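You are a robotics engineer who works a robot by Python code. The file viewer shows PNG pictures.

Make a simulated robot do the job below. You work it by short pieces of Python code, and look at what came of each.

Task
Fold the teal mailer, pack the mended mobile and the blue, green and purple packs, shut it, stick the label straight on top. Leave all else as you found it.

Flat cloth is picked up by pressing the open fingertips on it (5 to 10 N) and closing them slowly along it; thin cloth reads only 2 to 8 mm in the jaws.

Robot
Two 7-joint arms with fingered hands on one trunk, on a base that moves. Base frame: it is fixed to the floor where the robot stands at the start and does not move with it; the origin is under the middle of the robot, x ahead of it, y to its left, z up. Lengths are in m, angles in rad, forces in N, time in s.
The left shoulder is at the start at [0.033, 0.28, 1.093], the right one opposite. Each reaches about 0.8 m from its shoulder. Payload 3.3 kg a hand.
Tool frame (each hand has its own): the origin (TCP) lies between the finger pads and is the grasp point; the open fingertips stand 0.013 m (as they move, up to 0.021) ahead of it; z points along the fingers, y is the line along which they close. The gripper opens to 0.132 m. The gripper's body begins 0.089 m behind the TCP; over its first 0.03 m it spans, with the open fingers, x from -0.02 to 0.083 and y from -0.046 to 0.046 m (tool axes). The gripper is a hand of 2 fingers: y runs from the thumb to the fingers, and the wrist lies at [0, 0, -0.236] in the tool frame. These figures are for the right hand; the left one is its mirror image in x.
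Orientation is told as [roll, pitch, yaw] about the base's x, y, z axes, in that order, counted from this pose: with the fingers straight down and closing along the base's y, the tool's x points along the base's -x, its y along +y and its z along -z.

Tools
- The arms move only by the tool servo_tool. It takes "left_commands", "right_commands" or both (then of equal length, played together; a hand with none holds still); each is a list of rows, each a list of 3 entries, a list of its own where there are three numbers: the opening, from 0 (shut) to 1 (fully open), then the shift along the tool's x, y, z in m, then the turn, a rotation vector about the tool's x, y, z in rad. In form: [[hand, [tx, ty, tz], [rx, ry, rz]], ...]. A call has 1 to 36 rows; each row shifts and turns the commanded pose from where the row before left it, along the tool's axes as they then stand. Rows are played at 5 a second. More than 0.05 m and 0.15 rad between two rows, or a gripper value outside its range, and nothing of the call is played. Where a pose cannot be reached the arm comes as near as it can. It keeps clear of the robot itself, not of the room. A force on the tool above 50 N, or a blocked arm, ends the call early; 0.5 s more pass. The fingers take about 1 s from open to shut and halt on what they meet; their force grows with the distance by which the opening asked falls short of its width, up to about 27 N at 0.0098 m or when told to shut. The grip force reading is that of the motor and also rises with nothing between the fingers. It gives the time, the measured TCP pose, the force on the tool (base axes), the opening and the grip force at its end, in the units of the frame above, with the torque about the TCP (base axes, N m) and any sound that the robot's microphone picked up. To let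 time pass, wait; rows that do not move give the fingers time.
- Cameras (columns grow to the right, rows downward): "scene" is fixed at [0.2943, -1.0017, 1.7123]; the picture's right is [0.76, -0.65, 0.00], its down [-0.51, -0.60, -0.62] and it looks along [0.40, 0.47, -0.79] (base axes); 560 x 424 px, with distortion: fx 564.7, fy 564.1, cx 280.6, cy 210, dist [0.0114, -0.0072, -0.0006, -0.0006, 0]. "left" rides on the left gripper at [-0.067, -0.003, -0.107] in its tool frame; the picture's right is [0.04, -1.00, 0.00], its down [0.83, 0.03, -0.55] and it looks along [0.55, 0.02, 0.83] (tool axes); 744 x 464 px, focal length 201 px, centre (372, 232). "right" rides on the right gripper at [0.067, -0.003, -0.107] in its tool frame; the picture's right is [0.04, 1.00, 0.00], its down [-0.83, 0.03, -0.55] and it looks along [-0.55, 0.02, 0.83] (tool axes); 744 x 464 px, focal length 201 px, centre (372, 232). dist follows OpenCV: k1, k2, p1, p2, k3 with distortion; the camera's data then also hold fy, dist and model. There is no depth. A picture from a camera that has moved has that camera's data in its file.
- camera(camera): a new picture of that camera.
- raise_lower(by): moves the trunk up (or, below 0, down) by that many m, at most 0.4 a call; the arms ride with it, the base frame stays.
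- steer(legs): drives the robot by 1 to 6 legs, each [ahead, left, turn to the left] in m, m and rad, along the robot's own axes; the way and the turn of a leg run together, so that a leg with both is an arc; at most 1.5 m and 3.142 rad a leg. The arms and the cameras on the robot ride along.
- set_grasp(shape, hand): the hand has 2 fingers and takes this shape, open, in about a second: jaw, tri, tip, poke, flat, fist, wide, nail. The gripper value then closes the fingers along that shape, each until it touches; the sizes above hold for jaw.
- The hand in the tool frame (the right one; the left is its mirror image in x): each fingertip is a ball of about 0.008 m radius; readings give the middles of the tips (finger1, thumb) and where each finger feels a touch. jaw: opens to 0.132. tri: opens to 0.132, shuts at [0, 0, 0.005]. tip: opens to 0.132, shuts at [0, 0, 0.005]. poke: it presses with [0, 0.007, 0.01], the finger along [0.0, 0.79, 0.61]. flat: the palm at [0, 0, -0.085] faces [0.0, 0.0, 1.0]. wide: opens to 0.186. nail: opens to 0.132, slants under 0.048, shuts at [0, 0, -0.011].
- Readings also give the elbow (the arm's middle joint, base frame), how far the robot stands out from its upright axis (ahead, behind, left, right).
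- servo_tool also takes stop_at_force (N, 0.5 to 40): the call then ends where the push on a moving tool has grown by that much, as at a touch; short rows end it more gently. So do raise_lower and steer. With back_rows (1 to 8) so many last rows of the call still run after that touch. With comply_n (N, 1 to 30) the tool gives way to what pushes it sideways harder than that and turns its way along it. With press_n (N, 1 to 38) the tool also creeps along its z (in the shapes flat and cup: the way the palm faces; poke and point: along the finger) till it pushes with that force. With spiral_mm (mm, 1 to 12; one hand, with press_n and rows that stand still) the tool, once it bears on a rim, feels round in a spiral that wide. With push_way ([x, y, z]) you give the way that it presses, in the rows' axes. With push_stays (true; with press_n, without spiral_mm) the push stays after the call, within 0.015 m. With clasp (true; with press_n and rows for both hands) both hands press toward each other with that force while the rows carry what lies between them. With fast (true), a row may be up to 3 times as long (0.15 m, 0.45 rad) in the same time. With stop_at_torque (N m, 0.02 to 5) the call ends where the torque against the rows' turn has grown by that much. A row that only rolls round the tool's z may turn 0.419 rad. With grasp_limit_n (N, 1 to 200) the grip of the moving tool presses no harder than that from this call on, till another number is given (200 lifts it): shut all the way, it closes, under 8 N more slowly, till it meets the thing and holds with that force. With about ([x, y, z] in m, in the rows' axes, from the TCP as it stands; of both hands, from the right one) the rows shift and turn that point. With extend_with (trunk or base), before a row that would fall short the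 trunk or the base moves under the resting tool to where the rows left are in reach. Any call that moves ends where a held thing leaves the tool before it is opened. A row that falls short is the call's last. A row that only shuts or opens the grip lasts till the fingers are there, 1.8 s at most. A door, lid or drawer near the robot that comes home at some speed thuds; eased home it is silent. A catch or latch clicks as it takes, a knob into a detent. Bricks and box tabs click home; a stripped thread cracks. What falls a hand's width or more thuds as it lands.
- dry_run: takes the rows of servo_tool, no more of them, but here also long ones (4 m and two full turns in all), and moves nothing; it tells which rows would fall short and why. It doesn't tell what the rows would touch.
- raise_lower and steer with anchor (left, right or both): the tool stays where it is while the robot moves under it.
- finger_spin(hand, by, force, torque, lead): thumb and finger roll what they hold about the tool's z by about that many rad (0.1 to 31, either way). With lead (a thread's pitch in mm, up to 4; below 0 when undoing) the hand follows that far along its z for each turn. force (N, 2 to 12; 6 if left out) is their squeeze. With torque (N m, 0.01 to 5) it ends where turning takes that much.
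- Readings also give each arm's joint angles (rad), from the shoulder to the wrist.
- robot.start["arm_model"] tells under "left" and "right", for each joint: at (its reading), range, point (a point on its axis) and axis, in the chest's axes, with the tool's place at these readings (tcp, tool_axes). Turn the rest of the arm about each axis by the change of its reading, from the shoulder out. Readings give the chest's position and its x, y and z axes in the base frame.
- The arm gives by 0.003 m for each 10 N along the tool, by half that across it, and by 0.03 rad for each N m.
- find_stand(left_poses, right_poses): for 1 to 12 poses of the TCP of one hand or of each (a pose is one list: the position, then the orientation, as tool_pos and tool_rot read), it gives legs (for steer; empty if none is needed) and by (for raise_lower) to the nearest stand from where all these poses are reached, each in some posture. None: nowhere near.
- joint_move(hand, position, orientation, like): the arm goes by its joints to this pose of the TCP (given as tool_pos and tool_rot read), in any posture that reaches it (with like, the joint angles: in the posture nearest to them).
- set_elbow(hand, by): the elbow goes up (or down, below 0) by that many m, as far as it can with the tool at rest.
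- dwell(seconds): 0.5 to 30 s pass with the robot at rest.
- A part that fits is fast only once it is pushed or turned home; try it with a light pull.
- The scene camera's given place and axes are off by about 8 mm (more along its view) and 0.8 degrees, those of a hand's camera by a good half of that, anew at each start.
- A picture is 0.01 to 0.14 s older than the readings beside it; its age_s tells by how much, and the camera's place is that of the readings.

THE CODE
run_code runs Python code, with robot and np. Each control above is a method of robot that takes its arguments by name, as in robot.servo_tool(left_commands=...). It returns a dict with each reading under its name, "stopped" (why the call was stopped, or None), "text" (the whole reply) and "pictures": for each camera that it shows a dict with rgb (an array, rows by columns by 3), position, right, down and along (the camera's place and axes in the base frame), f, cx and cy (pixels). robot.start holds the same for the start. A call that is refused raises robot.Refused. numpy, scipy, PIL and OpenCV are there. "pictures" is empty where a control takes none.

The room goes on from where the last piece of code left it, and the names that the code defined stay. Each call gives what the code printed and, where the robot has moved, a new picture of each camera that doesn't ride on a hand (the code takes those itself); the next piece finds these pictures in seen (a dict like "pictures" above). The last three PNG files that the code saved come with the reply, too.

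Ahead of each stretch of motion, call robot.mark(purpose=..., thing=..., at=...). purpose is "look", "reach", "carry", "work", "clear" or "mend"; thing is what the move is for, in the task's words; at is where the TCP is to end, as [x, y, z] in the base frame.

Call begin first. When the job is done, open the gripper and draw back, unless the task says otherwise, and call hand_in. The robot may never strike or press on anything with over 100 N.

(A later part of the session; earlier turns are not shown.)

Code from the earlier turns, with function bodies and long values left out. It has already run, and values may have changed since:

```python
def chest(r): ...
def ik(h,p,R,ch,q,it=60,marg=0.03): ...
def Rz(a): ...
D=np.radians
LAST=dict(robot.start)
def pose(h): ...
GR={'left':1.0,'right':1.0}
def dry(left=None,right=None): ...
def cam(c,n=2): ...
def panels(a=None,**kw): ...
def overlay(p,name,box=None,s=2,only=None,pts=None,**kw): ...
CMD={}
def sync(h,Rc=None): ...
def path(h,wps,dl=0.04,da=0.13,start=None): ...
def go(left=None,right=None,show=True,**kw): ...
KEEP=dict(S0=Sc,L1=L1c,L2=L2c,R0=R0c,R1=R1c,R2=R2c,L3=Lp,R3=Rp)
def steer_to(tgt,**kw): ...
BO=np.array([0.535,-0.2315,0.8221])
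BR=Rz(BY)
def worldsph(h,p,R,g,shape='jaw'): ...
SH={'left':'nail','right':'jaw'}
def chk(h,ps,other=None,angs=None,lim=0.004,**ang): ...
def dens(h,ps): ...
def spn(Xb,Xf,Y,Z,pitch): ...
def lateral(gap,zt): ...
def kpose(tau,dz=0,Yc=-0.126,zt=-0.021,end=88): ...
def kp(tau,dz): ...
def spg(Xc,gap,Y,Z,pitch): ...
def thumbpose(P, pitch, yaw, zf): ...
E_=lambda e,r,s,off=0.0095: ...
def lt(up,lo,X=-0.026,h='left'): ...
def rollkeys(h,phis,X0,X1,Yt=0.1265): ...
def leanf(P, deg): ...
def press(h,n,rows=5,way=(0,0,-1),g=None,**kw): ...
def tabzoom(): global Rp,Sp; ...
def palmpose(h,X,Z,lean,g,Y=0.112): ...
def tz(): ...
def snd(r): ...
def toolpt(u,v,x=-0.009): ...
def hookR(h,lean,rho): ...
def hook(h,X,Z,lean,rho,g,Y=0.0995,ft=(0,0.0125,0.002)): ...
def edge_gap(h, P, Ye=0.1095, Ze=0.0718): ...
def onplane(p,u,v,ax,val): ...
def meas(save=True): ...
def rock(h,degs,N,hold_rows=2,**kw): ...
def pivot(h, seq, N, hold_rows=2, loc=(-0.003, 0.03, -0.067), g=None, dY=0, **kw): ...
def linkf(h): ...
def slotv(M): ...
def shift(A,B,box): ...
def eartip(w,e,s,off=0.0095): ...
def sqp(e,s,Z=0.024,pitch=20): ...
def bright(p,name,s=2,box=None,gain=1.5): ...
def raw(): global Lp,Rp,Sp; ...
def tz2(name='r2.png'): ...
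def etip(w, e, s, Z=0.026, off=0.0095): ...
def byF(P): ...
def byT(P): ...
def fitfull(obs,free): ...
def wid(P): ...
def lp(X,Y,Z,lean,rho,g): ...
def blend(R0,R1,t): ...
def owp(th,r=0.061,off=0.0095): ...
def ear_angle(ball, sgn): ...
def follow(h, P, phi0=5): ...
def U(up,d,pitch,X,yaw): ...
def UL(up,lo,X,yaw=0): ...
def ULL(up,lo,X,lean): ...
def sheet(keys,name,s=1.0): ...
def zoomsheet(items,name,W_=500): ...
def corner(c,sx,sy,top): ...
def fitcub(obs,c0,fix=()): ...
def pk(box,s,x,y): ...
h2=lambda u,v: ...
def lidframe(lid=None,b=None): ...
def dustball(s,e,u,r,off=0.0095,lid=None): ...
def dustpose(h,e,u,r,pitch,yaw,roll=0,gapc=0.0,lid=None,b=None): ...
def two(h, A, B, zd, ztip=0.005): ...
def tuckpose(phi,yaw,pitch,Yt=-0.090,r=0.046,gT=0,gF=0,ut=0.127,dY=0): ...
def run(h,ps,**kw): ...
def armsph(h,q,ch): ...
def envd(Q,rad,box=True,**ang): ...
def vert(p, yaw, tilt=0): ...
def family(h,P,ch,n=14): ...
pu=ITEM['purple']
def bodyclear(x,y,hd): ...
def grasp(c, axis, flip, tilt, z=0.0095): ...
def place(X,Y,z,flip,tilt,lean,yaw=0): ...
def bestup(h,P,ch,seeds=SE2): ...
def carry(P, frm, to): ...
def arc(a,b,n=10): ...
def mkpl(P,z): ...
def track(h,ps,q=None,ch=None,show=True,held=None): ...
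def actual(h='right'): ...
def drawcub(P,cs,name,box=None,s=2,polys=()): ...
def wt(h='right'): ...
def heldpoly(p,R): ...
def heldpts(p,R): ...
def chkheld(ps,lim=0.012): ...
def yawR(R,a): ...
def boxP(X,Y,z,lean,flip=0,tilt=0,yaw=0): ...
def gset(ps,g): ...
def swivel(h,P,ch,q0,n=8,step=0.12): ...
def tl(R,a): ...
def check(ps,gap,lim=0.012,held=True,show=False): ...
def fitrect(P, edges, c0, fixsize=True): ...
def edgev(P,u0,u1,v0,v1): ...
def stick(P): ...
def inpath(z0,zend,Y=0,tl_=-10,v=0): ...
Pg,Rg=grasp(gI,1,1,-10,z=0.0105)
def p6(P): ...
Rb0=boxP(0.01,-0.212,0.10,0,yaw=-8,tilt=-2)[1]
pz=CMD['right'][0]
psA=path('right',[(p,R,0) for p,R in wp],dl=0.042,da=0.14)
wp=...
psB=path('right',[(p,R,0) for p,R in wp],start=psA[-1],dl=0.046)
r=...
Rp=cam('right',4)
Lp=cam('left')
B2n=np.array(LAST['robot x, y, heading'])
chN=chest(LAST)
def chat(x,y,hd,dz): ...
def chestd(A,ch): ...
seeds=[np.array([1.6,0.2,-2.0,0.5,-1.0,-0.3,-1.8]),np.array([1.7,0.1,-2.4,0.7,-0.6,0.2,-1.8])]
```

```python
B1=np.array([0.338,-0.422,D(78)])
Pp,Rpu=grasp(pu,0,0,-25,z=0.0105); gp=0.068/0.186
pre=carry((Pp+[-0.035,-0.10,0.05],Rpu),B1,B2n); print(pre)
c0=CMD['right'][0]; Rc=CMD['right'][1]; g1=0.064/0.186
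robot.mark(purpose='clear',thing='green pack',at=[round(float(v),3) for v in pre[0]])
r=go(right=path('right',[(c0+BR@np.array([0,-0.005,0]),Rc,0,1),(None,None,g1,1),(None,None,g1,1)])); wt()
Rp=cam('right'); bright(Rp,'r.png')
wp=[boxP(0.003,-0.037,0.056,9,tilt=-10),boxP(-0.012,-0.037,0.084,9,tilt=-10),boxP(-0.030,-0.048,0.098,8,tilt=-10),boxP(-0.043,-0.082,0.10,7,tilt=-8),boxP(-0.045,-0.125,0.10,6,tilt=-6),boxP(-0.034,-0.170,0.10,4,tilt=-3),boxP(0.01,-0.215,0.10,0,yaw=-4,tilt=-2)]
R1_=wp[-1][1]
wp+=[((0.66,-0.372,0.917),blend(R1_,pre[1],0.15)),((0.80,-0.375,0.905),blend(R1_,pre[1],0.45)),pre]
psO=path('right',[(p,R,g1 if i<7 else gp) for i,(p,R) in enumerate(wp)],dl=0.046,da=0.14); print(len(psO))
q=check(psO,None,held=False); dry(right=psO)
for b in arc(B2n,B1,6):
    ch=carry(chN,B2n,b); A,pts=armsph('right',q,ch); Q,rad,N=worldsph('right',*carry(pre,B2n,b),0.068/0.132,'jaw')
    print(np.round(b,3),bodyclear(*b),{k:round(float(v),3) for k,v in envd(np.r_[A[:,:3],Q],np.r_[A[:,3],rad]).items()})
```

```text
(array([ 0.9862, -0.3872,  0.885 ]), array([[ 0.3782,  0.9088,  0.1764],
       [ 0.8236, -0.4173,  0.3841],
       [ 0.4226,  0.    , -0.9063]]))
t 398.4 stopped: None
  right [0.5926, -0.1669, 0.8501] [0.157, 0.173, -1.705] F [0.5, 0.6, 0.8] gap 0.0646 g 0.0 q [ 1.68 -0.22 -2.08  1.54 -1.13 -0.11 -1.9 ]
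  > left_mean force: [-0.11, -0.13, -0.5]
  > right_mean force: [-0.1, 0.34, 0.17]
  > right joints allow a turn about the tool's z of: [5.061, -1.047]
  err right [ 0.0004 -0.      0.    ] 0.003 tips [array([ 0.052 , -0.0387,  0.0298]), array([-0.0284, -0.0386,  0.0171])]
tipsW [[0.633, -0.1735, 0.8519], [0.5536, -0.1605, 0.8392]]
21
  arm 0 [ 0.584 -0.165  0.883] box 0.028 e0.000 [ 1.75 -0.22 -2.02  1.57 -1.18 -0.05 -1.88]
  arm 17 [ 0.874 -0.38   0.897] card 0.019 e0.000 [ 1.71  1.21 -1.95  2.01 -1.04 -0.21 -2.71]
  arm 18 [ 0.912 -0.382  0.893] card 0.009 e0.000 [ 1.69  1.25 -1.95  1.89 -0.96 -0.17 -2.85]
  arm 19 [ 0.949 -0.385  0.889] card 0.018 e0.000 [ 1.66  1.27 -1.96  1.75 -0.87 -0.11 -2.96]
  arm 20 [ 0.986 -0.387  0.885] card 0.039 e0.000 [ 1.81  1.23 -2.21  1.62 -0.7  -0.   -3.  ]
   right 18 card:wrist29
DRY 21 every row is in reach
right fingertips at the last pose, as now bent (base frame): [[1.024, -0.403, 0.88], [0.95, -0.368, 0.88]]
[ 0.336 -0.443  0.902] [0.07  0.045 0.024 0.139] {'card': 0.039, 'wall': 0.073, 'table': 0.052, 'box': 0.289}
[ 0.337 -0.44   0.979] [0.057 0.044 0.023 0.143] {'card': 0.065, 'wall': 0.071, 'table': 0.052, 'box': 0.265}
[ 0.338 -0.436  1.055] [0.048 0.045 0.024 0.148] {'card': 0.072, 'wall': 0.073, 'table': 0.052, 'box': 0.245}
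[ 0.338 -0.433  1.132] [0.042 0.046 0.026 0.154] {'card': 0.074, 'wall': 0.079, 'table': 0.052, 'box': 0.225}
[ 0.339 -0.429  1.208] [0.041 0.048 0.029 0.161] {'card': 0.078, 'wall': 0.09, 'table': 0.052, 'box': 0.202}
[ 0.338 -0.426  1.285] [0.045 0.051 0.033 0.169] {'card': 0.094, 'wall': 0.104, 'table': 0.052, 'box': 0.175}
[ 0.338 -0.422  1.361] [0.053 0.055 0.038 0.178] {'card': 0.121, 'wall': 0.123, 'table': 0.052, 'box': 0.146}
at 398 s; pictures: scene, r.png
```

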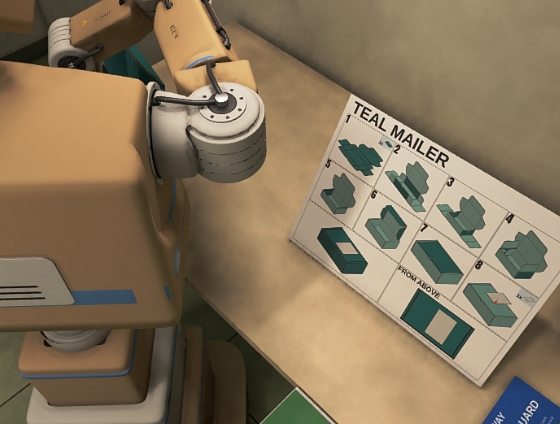

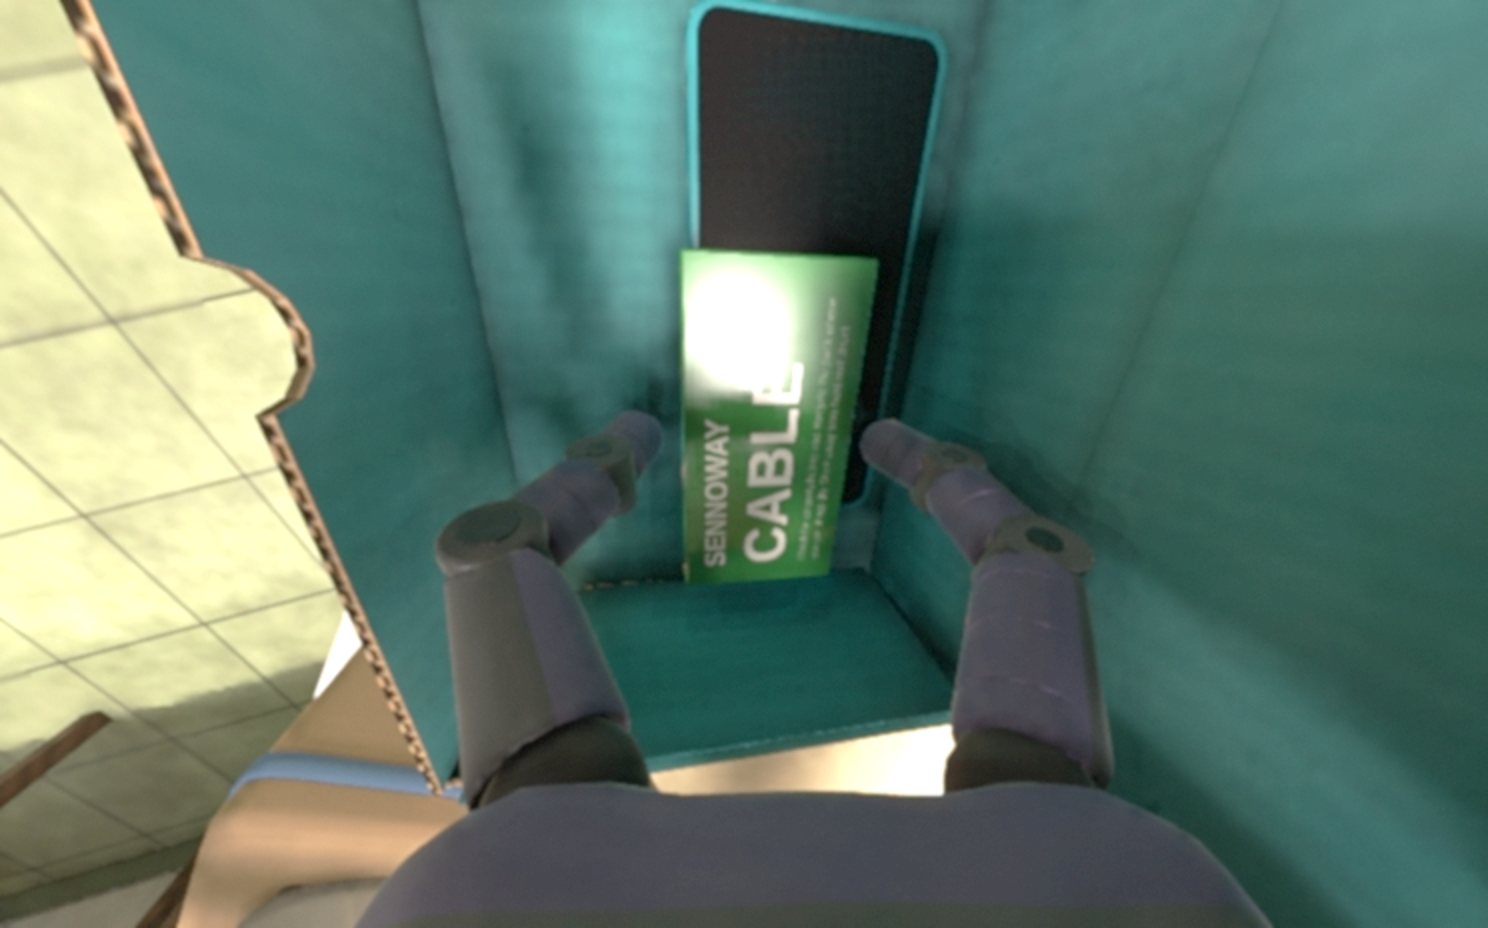

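```python
Rpre=Rz(D(-8))@carry(grasp(pu,0,0,-10),B1,B2n)[1]; pre=(np.array([0.905,-0.36,0.895]),Rpre)
wp=wp[:7]+[((0.66,-0.372,0.917),blend(R1_,pre[1],0.25)),((0.79,-0.372,0.905),blend(R1_,pre[1],0.65)),pre]
psO=path('right',[(p,R,g1 if i<7 else gp) for i,(p,R) in enumerate(wp)],dl=0.046,da=0.14); print(len(psO))
q=check(psO,None,held=False); print(np.round(q,2)); dry(right=psO)
for b in arc(B2n,B1,3):
    ch=carry(chN,B2n,b); A,pts=armsph('right',q,ch); Q,rad,N=worldsph('right',*carry(pre,B2n,b),0.068/0.132,'jaw')
    print(np.round(b,3),bodyclear(*b),{k:round(float(v),3) for k,v in envd(np.r_[A[:,:3],Q],np.r_[A[:,3],rad]).items()})
st=(*carry(pre,B2n,B1),gp); ps2=path('right',[(Pp+[-0.01,-0.02,0.03],Rpu,gp),(Pp,Rpu,gp)],start=st); qs=track('right',[(p,R,g*0.186/0.132) for p,R,g in ps2],q=q,ch=ch); print(np.round(qs[-1],2))
```

```text
18
  arm 0 [ 0.584 -0.165  0.883] box 0.028 e0.000 [ 1.75 -0.22 -2.02  1.57 -1.18 -0.05 -1.88]
[ 1.74  1.   -1.98  1.72 -1.14 -0.06 -2.53]
DRY 18 every row is in reach
right fingertips at the last pose, as now bent (base frame): [[0.94, -0.382, 0.89], [0.871, -0.337, 0.89]]
[ 0.336 -0.443  0.902] [0.07  0.045 0.024 0.139] {'card': 0.071, 'wall': 0.152, 'table': 0.062, 'box': 0.202}
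[ 0.338 -0.436  1.055] [0.048 0.045 0.024 0.148] {'card': 0.078, 'wall': 0.156, 'table': 0.062, 'box': 0.16}
[ 0.339 -0.429  1.208] [0.041 0.048 0.029 0.161] {'card': 0.111, 'wall': 0.176, 'table': 0.062, 'box': 0.115}
[ 0.338 -0.422  1.361] [0.053 0.055 0.038 0.178] {'card': 0.173, 'wall': 0.178, 'table': 0.062, 'box': 0.059}
0 [ 0.838 -0.073  0.888] e0.000 el [ 0.87 -0.33  1.25] m0.30 arm {} hand {'table': 0.054}
1 [ 0.866 -0.05   0.88 ] e0.000 el [ 0.87 -0.33  1.24] m0.15 arm {} hand {'table': 0.047}
2 [ 0.893 -0.027  0.873] e0.000 el [ 0.87 -0.32  1.23] m0.03 arm {} hand {'table': 0.04}
3 [ 0.921 -0.004  0.865] e0.000 el [ 0.86 -0.31  1.24] m0.06 arm {} hand {'table': 0.032}
4 [0.931 0.016 0.835] e0.000 el [ 0.84 -0.28  1.2 ] m0.07 arm {} hand {'table': 0.002}
[ 1.53  0.77 -2.3   0.86 -0.44  0.39 -2.93]
at 398 s; pictures: scene
```

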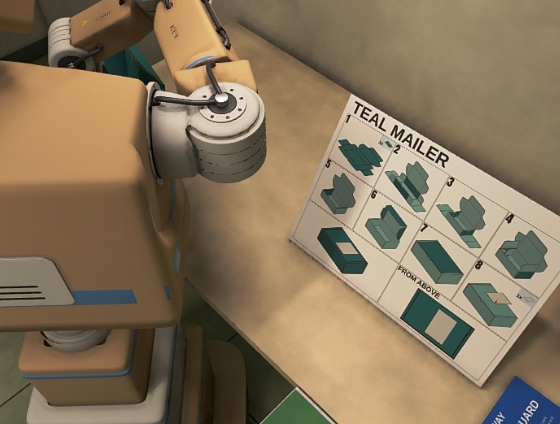

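```python
robot.mark(purpose='reach',thing='purple pack',at=[round(float(v),3) for v in Pp])
r=run('right',psO); actual()
if not r['stopped']:
    r=steer_to(B1); actual(); print(bodyclear(*LAST['robot x, y, heading']))
Rp=cam('right'); KEEP['R14']=Rp; drawcub(Rp,[pu],'r.png')
ps2=path('right',[(Pp+[-0.012,-0.03,0.035],Rpu,gp),(Pp+[0,-0.003,0.02],Rpu,gp)]); check(ps2,None,held=False,show=True); dry(right=ps2+[(Pp,Rpu,gp)])
```

```text
t 403.3 stopped: None
  right [0.9043, -0.3587, 0.8961] [0.002, 0.176, -2.144] F [0.1, 0.9, -0.1] gap 0.0671 g 0.0 q [ 1.88  0.96 -2.18  1.78 -1.05 -0.02 -2.45]
  > right joints allow a turn about the tool's z of: [5.585, -0.524]
  err right [-0.0007  0.0013  0.0011] 0.004 tips [array([ 0.3878, -0.194 ,  0.0689]), array([ 0.3116, -0.1614,  0.0694])]
elbow [0.8563, -0.5927, 1.2721] arm {'card': 0.071, 'wall': 0.17, 'table': 0.206, 'box': 0.21} hand {'card': 0.091, 'wall': 0.153, 'table': 0.063, 'box': 0.201} chest [0.3391, -0.4338, 1.2334]
t 405.1 stopped: None
  left [0.1937, -0.0566, 1.0051] [0.138, 0.035, -1.723] F [1.3, -0.3, 0.2] gap 0.0036 g 0.1 q [ 1.85  0.74 -1.55  2.24 -1.46  0.24  1.6 ]
  right [0.8109, -0.0944, 0.8952] [0.004, 0.178, -1.687] F [0.0, -1.1, -0.7] gap 0.0671 g 0.0 q [ 1.88  0.96 -2.18  1.78 -1.05 -0.02 -2.45]
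[0.3347, -0.417, 1.361] [0.3389, -0.4108, 1.2325]
elbow [0.8733, -0.3236, 1.2724] arm {'card': 0.18, 'wall': 0.174, 'table': 0.205, 'box': 0.073} hand {'card': 0.346, 'wall': 0.211, 'table': 0.062, 'box': 0.058} chest [0.3389, -0.4108, 1.2325]
[0.059 0.058 0.041 0.183]
  arm 0 [ 0.838 -0.075  0.889] box 0.097 e0.000 [ 1.84  0.98 -2.19  1.65 -0.95 -0.01 -2.61]
  arm 1 [ 0.865 -0.054  0.883] box 0.122 e0.000 [ 1.8   0.99 -2.2   1.53 -0.84  0.03 -2.76]
  arm 2 [ 0.892 -0.034  0.876] wall 0.135 e0.000 [ 1.75  0.99 -2.21  1.39 -0.73  0.09 -2.88]
  arm 3 [ 0.919 -0.014  0.87 ] wall 0.111 e0.000 [ 1.68  0.96 -2.21  1.22 -0.61  0.19 -2.99]
  arm 4 [0.931 0.013 0.855] wall 0.1 e0.000 [ 1.59  0.83 -2.21  0.97 -0.56  0.32 -3.  ]
DRY 6 every row is in reach
right fingertips at the last pose, as now bent (base frame): [[0.973, 0.019, 0.83], [0.889, 0.017, 0.83]]
at 405 s; pictures: scene, r.png
```

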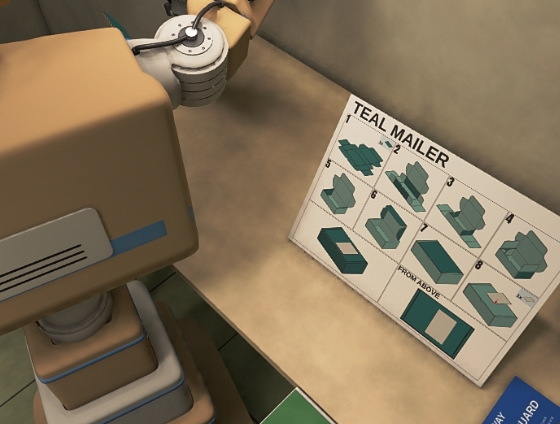

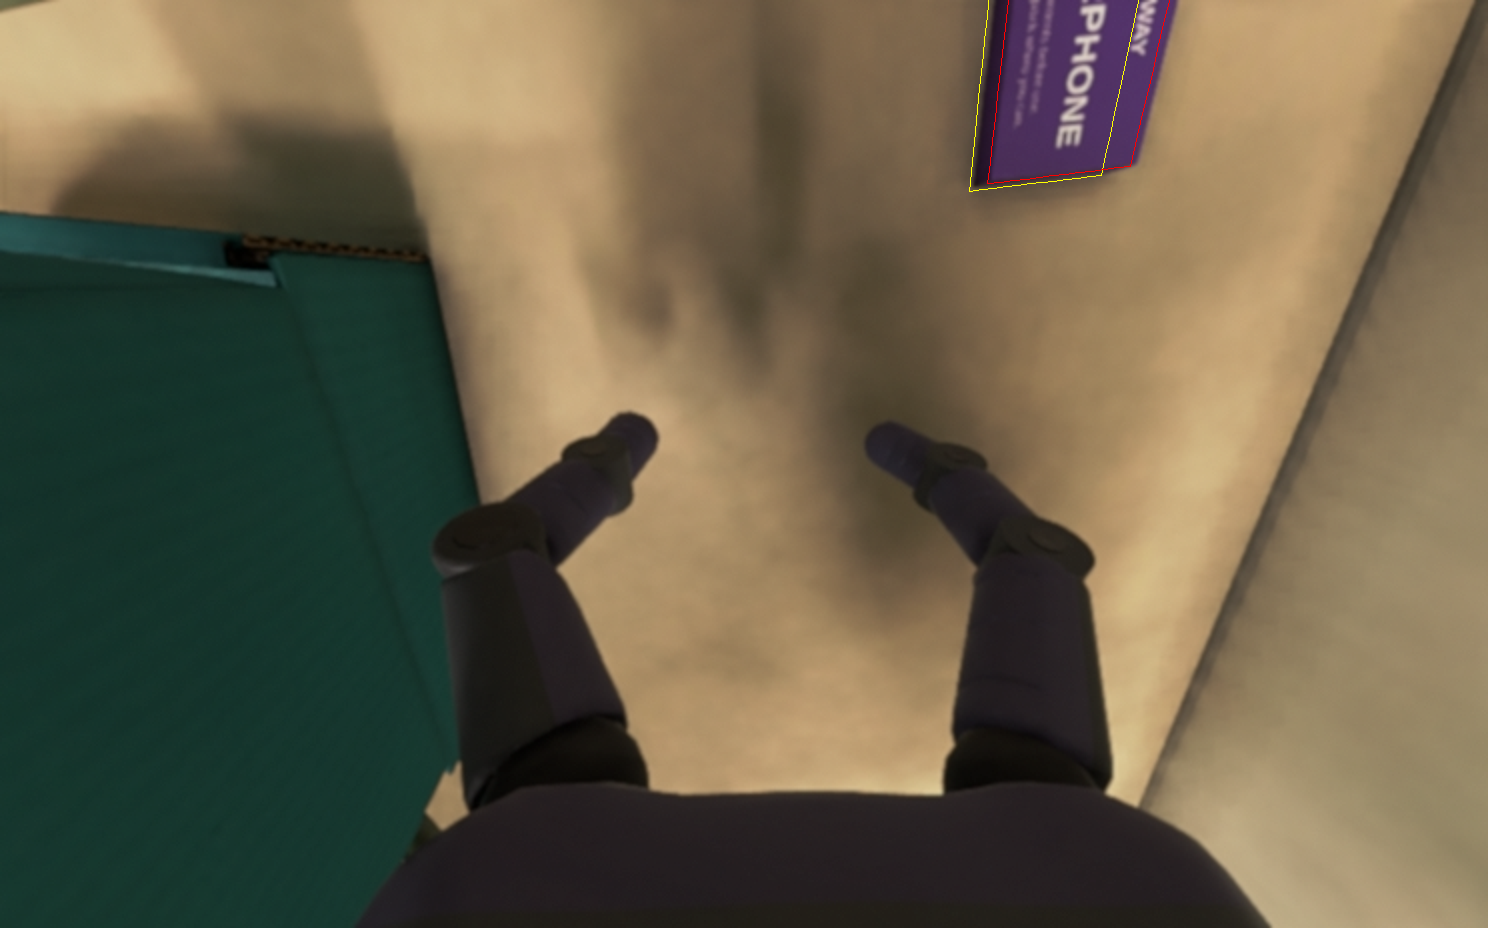

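```python
r=go(right=ps2); actual(); wt()
Rp=cam('right'); KEEP['R15']=Rp; drawcub(Rp,[pu],'r.png',(250,50,520,330),4)
```

```text
t 406.6 stopped: None
  right [0.9327, 0.0101, 0.8536] [-0.002, 0.437, -1.544] F [0.2, 0.5, -0.5] gap 0.0672 g 0.0 q [ 1.6   0.86 -2.19  1.01 -0.58  0.29 -3.01]
  > right joints allow a turn about the tool's z of: [6.283, -0.175]
  err right [ 0.0019 -0.003  -0.0014] 0.002 tips [array([0.359 , 0.2004, 0.0267]), array([0.2777, 0.184 , 0.0273])]
elbow [0.8579, -0.298, 1.2196] arm {'card': 0.174, 'wall': 0.1, 'table': 0.15, 'box': 0.173} hand {'card': 0.392, 'wall': 0.079, 'table': 0.021, 'box': 0.178} chest [0.3388, -0.4108, 1.2325]
tipsW [[0.9741, 0.0137, 0.8488], [0.8913, 0.0104, 0.8494]]
at 407 s; pictures: scene, r.png
```

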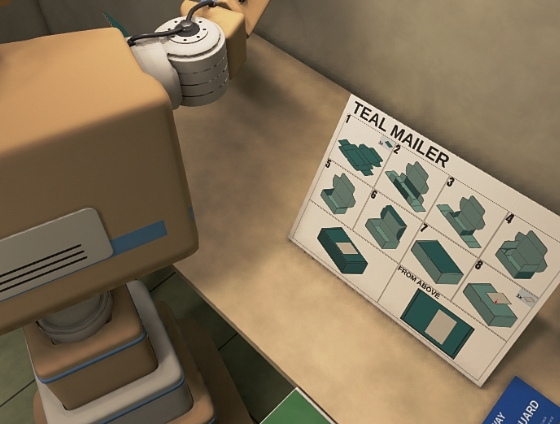

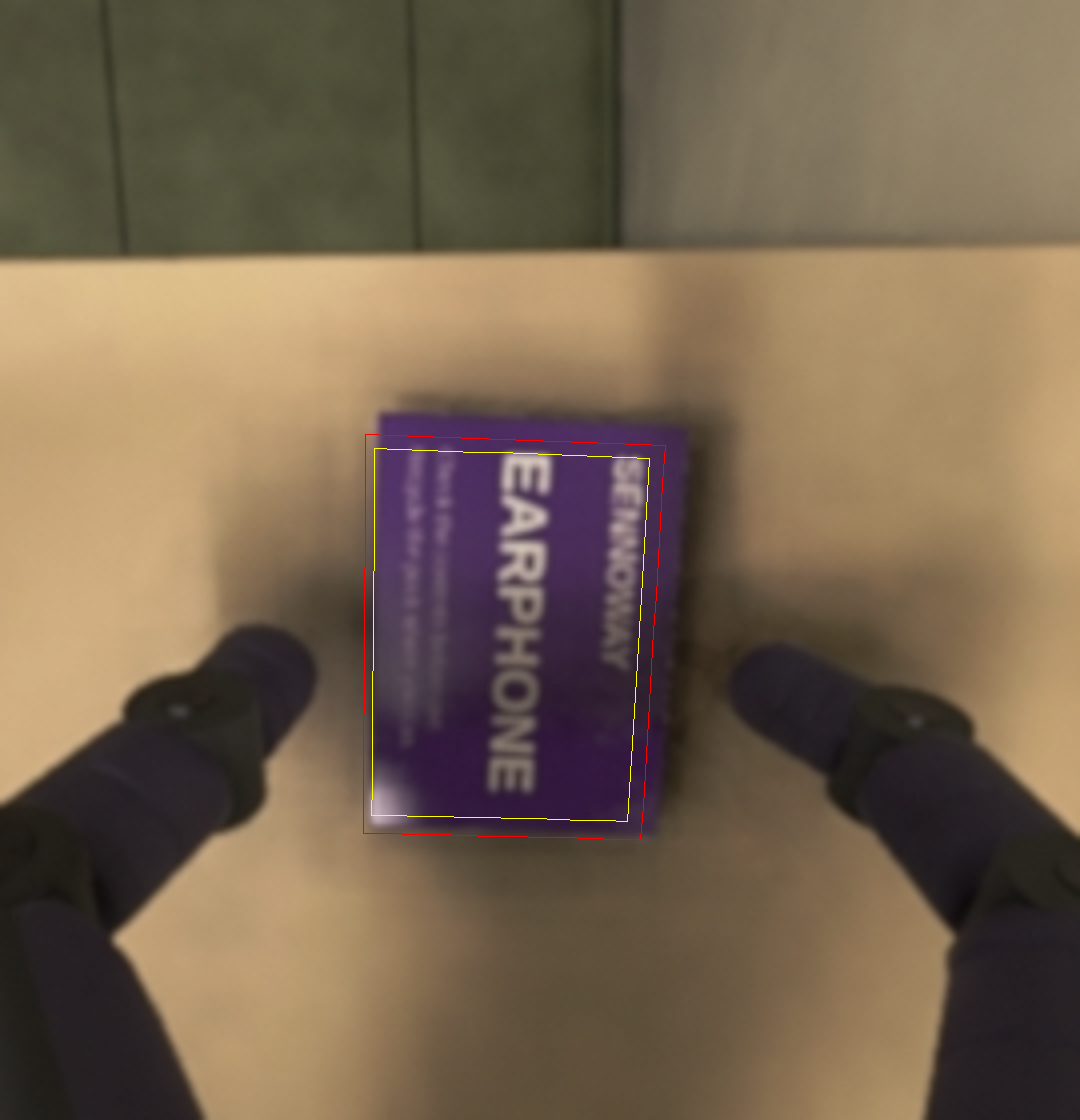

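```python
bx=(250,50,520,330)
obs=[('R15',k,*pk(bx,4,x,y)) for k,x,y in [((-1,1,1),379,412),((1,1,1),688,426),((1,-1,1),656,836),((-1,-1,1),372,829)]]+[('R14',k,x/2-.5,y/2-.5) for k,x,y in [((-1,-1,0),972,186),((-1,-1,1),993,180),((1,-1,1),1138,163)]]
pu=fitcub(obs,pu)
Pp,Rpu2=grasp(pu,0,0,-25,z=0.0105); Pp=Pp+[-0.001,0.002,0]; print(Pp)
robot.mark(purpose='reach',thing='purple pack',at=[round(float(v),3) for v in Pp])
r=go(right=path('right',[(Pp+[0,0,0.006],Rpu,gp,2),(Pp+[0,0,-0.004],Rpu,gp,3)]),stop_at_force=2.0); wt()
if r['stopped'] and pose('right')[0][2]<0.838:
    r=press('right',2.5,rows=6,g=0.0,grasp_limit_n=6); wt()
Rp=cam('right',4); U0=Rp; drawcub(Rp,[pu],'r.png',(250,50,520,330),4)
```

```text
[0.9333 0.0206 0.0179 0.0543 0.0751 0.0132] res [0.1, -0.1, -0.3, 0.1, -0.1, 0.2, -0.2, -0.5, 0.7, 0.6, -0.4, -0.3, 0.4, 0.1]
[0.9323 0.0205 0.835 ]
t 408.5 stopped: stopped in row 5 (right hand): the force on the tool changed by as much as was asked; the commanded pose now lies on the row's line, as far along as the tool got
  right [0.9334, 0.0203, 0.8346] [-0.001, 0.44, -1.545] F [0.8, -0.5, 0.5] gap 0.0678 g 0.1 q [ 1.52  0.79 -2.19  0.88 -0.52  0.34 -3.  ]
  > right_touch: [[-0.0051, 0.0433, 0.0133], -]
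  > right joints allow a turn about the tool's z of: [6.283, -0.175]
  > stopped in row 5 (right hand): the force on the tool changed by as much as was asked; the commanded pose now lies on the row's line, as far along as the tool got
  err right [ 0.0011 -0.0002  0.0036] 0.005 tips [array([0.358 , 0.2106, 0.0078]), array([0.2768, 0.1943, 0.0083])]
tipsW [[0.9748, 0.0238, 0.8299], [0.892, 0.0207, 0.8304]]
t 411.0 stopped: None
  right [0.9329, 0.0218, 0.8351] [-0.001, 0.44, -1.545] F [0.8, 1.2, 3.3] gap 0.0503 g 6.0 q [ 1.52  0.79 -2.19  0.88 -0.52  0.34 -3.  ]
  > left_mean force: [-0.07, -0.18, -0.19]
  > right_mean force: [0.3, 0.07, 2.79]
  > right_touch: [[-0.0006, 0.0298, 0.0078], [0.0012, -0.0262, 0.0051]]
  > right joints allow a turn about the tool's z of: [6.283, -0.175]
[array([0.35  , 0.2106, 0.0086]), array([0.2854, 0.1982, 0.0085])] [[0.0003, 0.0341, 0.005], [0.0001, -0.0317, 0.0051]]
tipsW [[0.9669, 0.0251, 0.8307], [0.9011, 0.0232, 0.8306]]
at 411 s; pictures: scene, r.png
```

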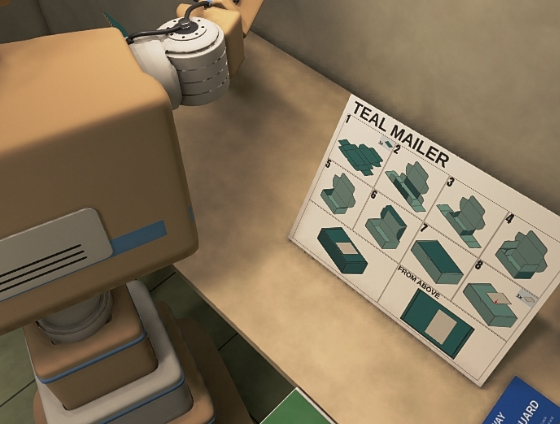

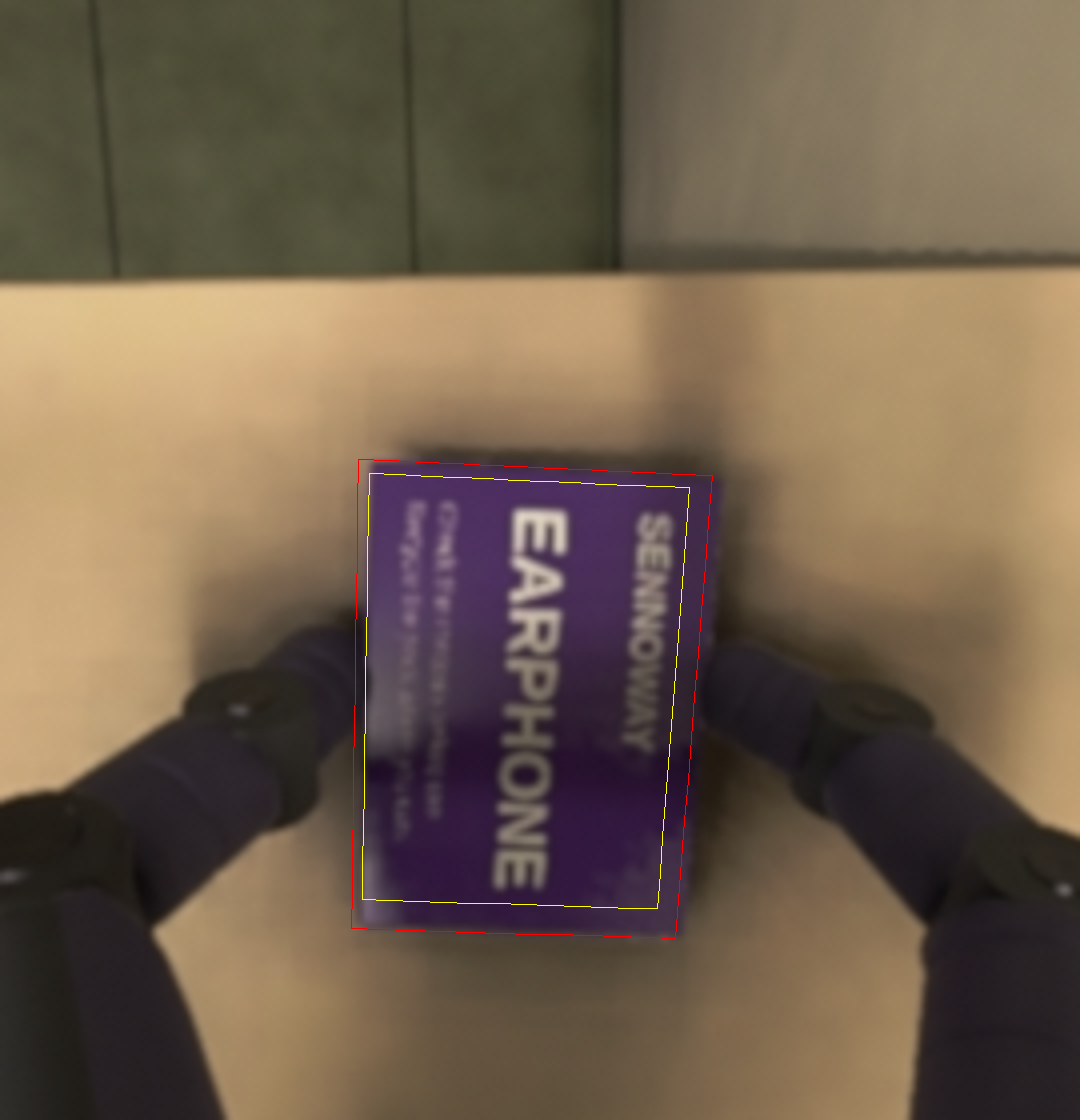

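```python
p0,R0=pose('right'); pq=pu.copy(); pq[0]+=0.0012; HELD=np.array([R0.T@(corner(pq,sx,sy,t)-p0) for sx in(-1,1) for sy in(-1,1) for t in(0,1)])
B1n=np.array(LAST['robot x, y, heading']); ch1=chest(LAST); pz=CMD['right'][0]
preB=(np.array([0.812,-0.10,0.885]),Rz(D(-6))@grasp(pu,0,0,-12)[1])
psA=path('right',[(pz+[0,-0.002,0.010],Rpu,0),(pz+[-0.02,-0.025,0.028],Rpu,0),(*preB,0)],dl=0.04); q=check(psA,0.05); dry(right=psA)
Bt=np.array([0.336,-0.443,D(52)])
for b in arc(B1n,Bt,4):
    ch=carry(ch1,B1n,b); A,pts=armsph('right',q,ch); Q,rad,N=worldsph('right',*carry(preB,B1n,b),0.05/0.132,'jaw')
    print(np.round(b,3),bodyclear(*b),{k:round(float(v),3) for k,v in envd(np.r_[A[:,:3],Q],np.r_[A[:,3],rad]).items()})
def purpath(st):
    Rb0=boxP(0.01,-0.212,0.10,0,yaw=-5,tilt=-4)[1]
    wp=[((0.79,-0.374,0.898),blend(st[1],Rb0,0.35)),((0.66,-0.368,0.917),blend(st[1],Rb0,0.75)),boxP(0.01,-0.212,0.104,0,yaw=-5,tilt=-4),boxP(-0.030,-0.170,0.105,4,tilt=-5),boxP(-0.040,-0.125,0.104,6,tilt=-8),boxP(-0.040,-0.080,0.102,7,tilt=-12),boxP(-0.034,-0.035,0.098,8,tilt=-17),boxP(-0.024,0.01,0.088,9,tilt=-22),boxP(-0.010,0.044,0.070,9,tilt=-25),boxP(0.004,0.057,0.050,9,tilt=-25),boxP(0.010,0.058,0.033,9,tilt=-25)]
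    return path('right',[(p,R,0) for p,R in wp],start=st,dl=0.047,da=0.14)
st=(*carry(preB,B1n,Bt),0); psB=purpath(st); print(len(psB))
qs=track('right',gset(psB+[(*boxP(0.011,0.058,0.023,9,tilt=-25),0)],0.05/0.186),q=q,ch=ch,show=False)
for i,qq in enumerate(qs[8:]):
    A,_=armsph('right',qq,ch); d=chestd(A,ch); print(i+8,np.round(qq,2),round(float(envd(A[:,:3],A[:,3])['box']),3),np.round([d[3:9].min(),d[9:].min()],3))
SH['right']='jaw'; chk('right',gset(psB,0.05/0.132),lim=0.012); SH['right']='wide'; chkheld(psB)
```

```text
right 0 table:Ftip12
  held 0 {'table': 0.009}
DRY 6 every row is in reach
right fingertips at the last pose, as now bent (base frame): [[0.846, -0.102, 0.881], [0.781, -0.096, 0.881]]
[ 0.335 -0.417  1.361] [0.059 0.058 0.041 0.183] {'card': 0.171, 'wall': 0.171, 'table': 0.052, 'box': 0.065}
[ 0.336 -0.423  1.248] [0.047 0.052 0.033 0.169] {'card': 0.128, 'wall': 0.169, 'table': 0.052, 'box': 0.107}
[ 0.337 -0.43   1.134] [0.045 0.047 0.027 0.157] {'card': 0.095, 'wall': 0.167, 'table': 0.052, 'box': 0.144}
[ 0.337 -0.436  1.021] [0.053 0.045 0.024 0.147] {'card': 0.087, 'wall': 0.157, 'table': 0.052, 'box': 0.174}
[ 0.336 -0.443  0.908] [0.069 0.045 0.024 0.139] {'card': 0.053, 'wall': 0.156, 'table': 0.052, 'box': 0.209}
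18
8 [ 2.03  0.03 -1.99  2.41 -1.01 -0.05 -1.27] 0.091 [0.051 0.023]
9 [ 2.03 -0.08 -1.96  2.3  -1.02  0.   -1.3 ] 0.086 [0.038 0.022]
10 [ 2.04 -0.18 -1.94  2.18 -1.04  0.05 -1.35] 0.089 [0.024 0.02 ]
11 [ 2.04 -0.26 -1.97  2.   -1.06  0.07 -1.44] 0.082 [0.014 0.033]
12 [ 2.03 -0.3  -2.01  1.85 -1.04  0.05 -1.54] 0.073 [0.009 0.052]
13 [ 2.   -0.33 -2.07  1.72 -1.01 -0.01 -1.63] 0.064 [0.005 0.072]
14 [ 1.95 -0.36 -2.15  1.59 -0.95 -0.07 -1.72] 0.056 [0.003 0.087]
15 [ 1.88 -0.37 -2.24  1.46 -0.87 -0.11 -1.82] 0.036 [0.003 0.094]
16 [ 1.81 -0.37 -2.3   1.37 -0.82 -0.11 -1.89] 0.019 [0.004 0.101]
17 [ 1.77 -0.37 -2.34  1.34 -0.79 -0.12 -1.91] 0.016 [0.005 0.104]
18 [ 1.74 -0.37 -2.35  1.32 -0.78 -0.14 -1.92] 0.018 [0.005 0.105]
at 411 s; pictures: scene
```

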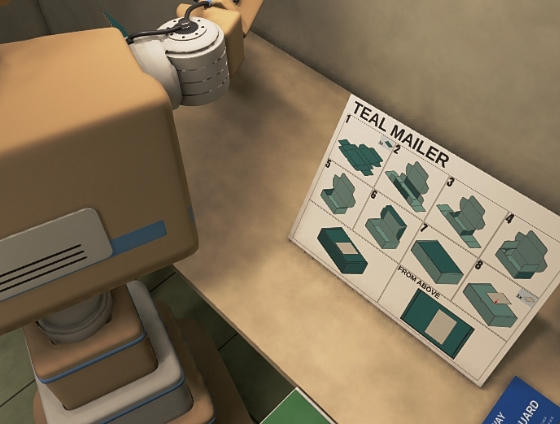

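```python
Bt=np.array([0.331,-0.456,D(56.5)])
for b in arc(B1n,Bt,4): print(bodyclear(*b))
robot.mark(purpose='carry',thing='purple pack',at=[0.607,-0.071,0.85])
r=go(right=psA); wt()
if not r['stopped']:
    r=steer_to(Bt); actual(); GR['right']=0; sync('right')
    psB=purpath((*CMD['right'],0)); check(psB+[(*boxP(0.011,0.058,0.023,9,tilt=-25),0)],0.05); dry(right=psB)
Rp=cam('right',2); drawcub(Rp,[],'r.png',(250,50,520,330),4,polys=heldpoly(*pose('right')))
```

```text
[0.059 0.058 0.041 0.183]
[0.044 0.054 0.035 0.167]
[0.038 0.051 0.032 0.152]
[0.04  0.051 0.03  0.139]
[0.05  0.052 0.031 0.127]
t 412.8 stopped: None
  right [0.8142, -0.0989, 0.8858] [0.003, 0.207, -1.657] F [0.0, -0.9, -0.2] gap 0.05 g 6.5 q [ 1.83  1.02 -2.13  1.81 -1.03 -0.09 -2.51]
  > right_touch: [[0.0001, 0.0292, 0.0059], [0.0, -0.0259, 0.0048]]
  > right joints allow a turn about the tool's z of: [5.585, -0.524]
  err right [0.0022 0.0011 0.0008] 0.004 tips [array([0.253 , 0.0676, 0.059 ]), array([0.1873, 0.0626, 0.0586])]
tipsW [[0.8483, -0.1005, 0.8811], [0.7827, -0.095, 0.8807]]
t 414.4 stopped: None
  left [0.3299, -0.0682, 1.0056] [0.139, 0.03, -2.093] F [0.7, 0.3, 0.3] gap 0.0036 g 0.0 q [ 1.85  0.73 -1.55  2.23 -1.46  0.24  1.6 ]
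  right [0.8939, -0.3371, 0.8842] [0.003, 0.207, -2.03] F [-0.7, -0.8, -0.6] gap 0.05 g 6.0 q [ 1.83  1.01 -2.13  1.8  -1.03 -0.08 -2.51]
  > right_touch: [[0.0007, 0.0287, 0.0049], [0.0003, -0.0257, 0.0056]]
[0.3306, -0.4564, 0.975] [0.3362, -0.4519, 1.2318]
elbow [0.8671, -0.5829, 1.2621] arm {'card': 0.079, 'wall': 0.173, 'table': 0.193, 'box': 0.192} hand {'card': 0.1, 'wall': 0.172, 'table': 0.051, 'box': 0.199} chest [0.3362, -0.4519, 1.2318]
  arm 15 [ 0.584 -0.084  0.897] box 0.036 e0.000 [ 1.89 -0.31 -2.27  1.49 -0.86 -0.11 -1.78]
  arm 16 [ 0.6   -0.073  0.877] box 0.019 e0.000 [ 1.83 -0.31 -2.33  1.4  -0.81 -0.11 -1.85]
  arm 17 [ 0.606 -0.073  0.86 ] box 0.015 e0.000 [ 1.78 -0.3  -2.37  1.37 -0.78 -0.13 -1.87]
  arm 18 [ 0.607 -0.073  0.85 ] box 0.018 e0.000 [ 1.76 -0.31 -2.38  1.35 -0.77 -0.14 -1.87]
   right 18 base:Ttip9 b:Fmid12 lid:Fmid11 table:Ttip12
  held 18 {'base': 0.008, 'table': 0.011}
DRY 18 every row is in reach
right fingertips at the last pose, as now bent (base frame): [[0.64, -0.076, 0.861], [0.576, -0.066, 0.851]]
at 414 s; pictures: scene, r.png
```

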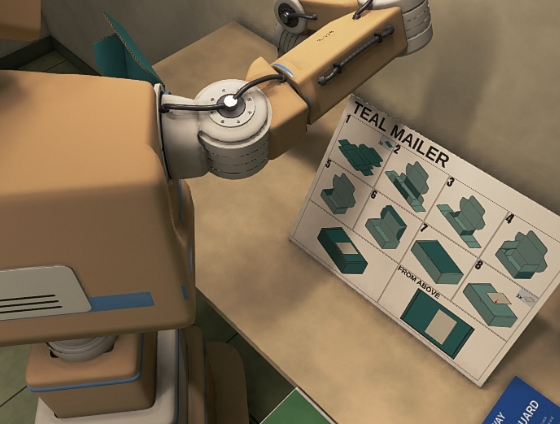

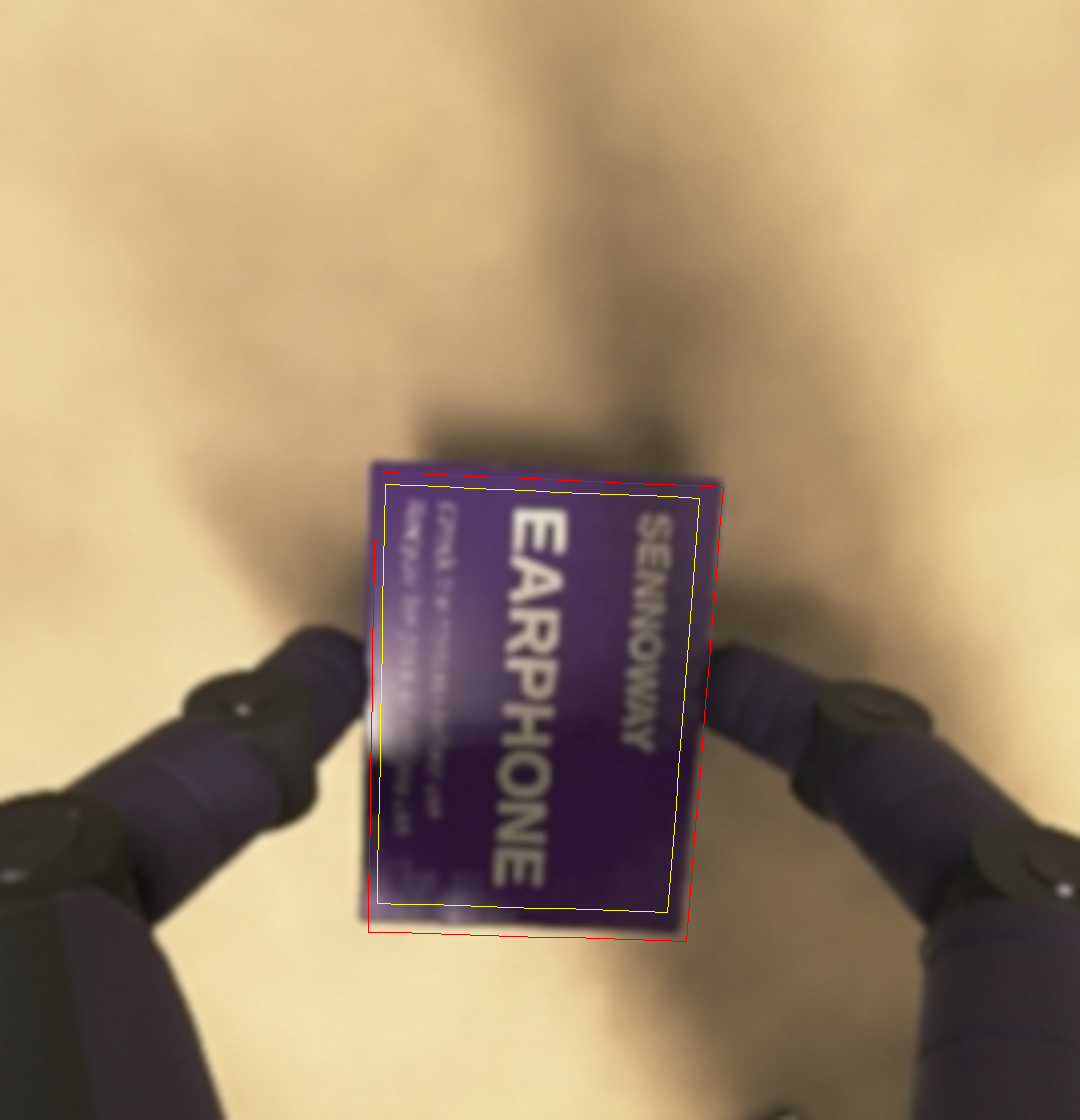

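```python
psB=psB[:-2]+dens('right',psB[:-2]+[(*boxP(0.003,0.057,0.054,9,tilt=-25),0),(*boxP(0.008,0.059,0.041,9,tilt=-25),0)])[len(psB)-2:]
r=go(right=psB); actual(); wt()
Rp=cam('right',3); Lp=cam('left'); overlay(Lp,'l.png'); bright(Rp,'r.png')
```

```text
t 419.6 stopped: None
  right [0.6042, -0.0722, 0.8655] [0.169, 0.429, -1.66] F [0.4, -0.3, 0.1] gap 0.0495 g 6.3 q [ 1.68 -0.19 -2.11  1.37 -1.   -0.26 -2.02]
  > right_touch: [[-0.0004, 0.028, 0.0051], [0.0003, -0.0257, 0.005]]
  > right joints allow a turn about the tool's z of: [5.585, -1.047]
  err right [ 0.0001 -0.0002 -0.0021] 0.004 tips [array([0.0418, 0.0591, 0.0443]), array([-0.0232,  0.059 ,  0.034 ])]
elbow [0.6709, -0.3185, 1.2427] arm {'card': 0.228, 'wall': 0.37, 'table': 0.16, 'box': 0.017} hand {'card': 0.401, 'wall': 0.445, 'table': 0.032, 'box': 0.031} chest [0.3346, -0.4502, 1.2305]
tipsW [[0.6385, -0.0753, 0.8664], [0.5743, -0.0651, 0.8561]]
at 420 s; pictures: scene, l.png, r.png
```

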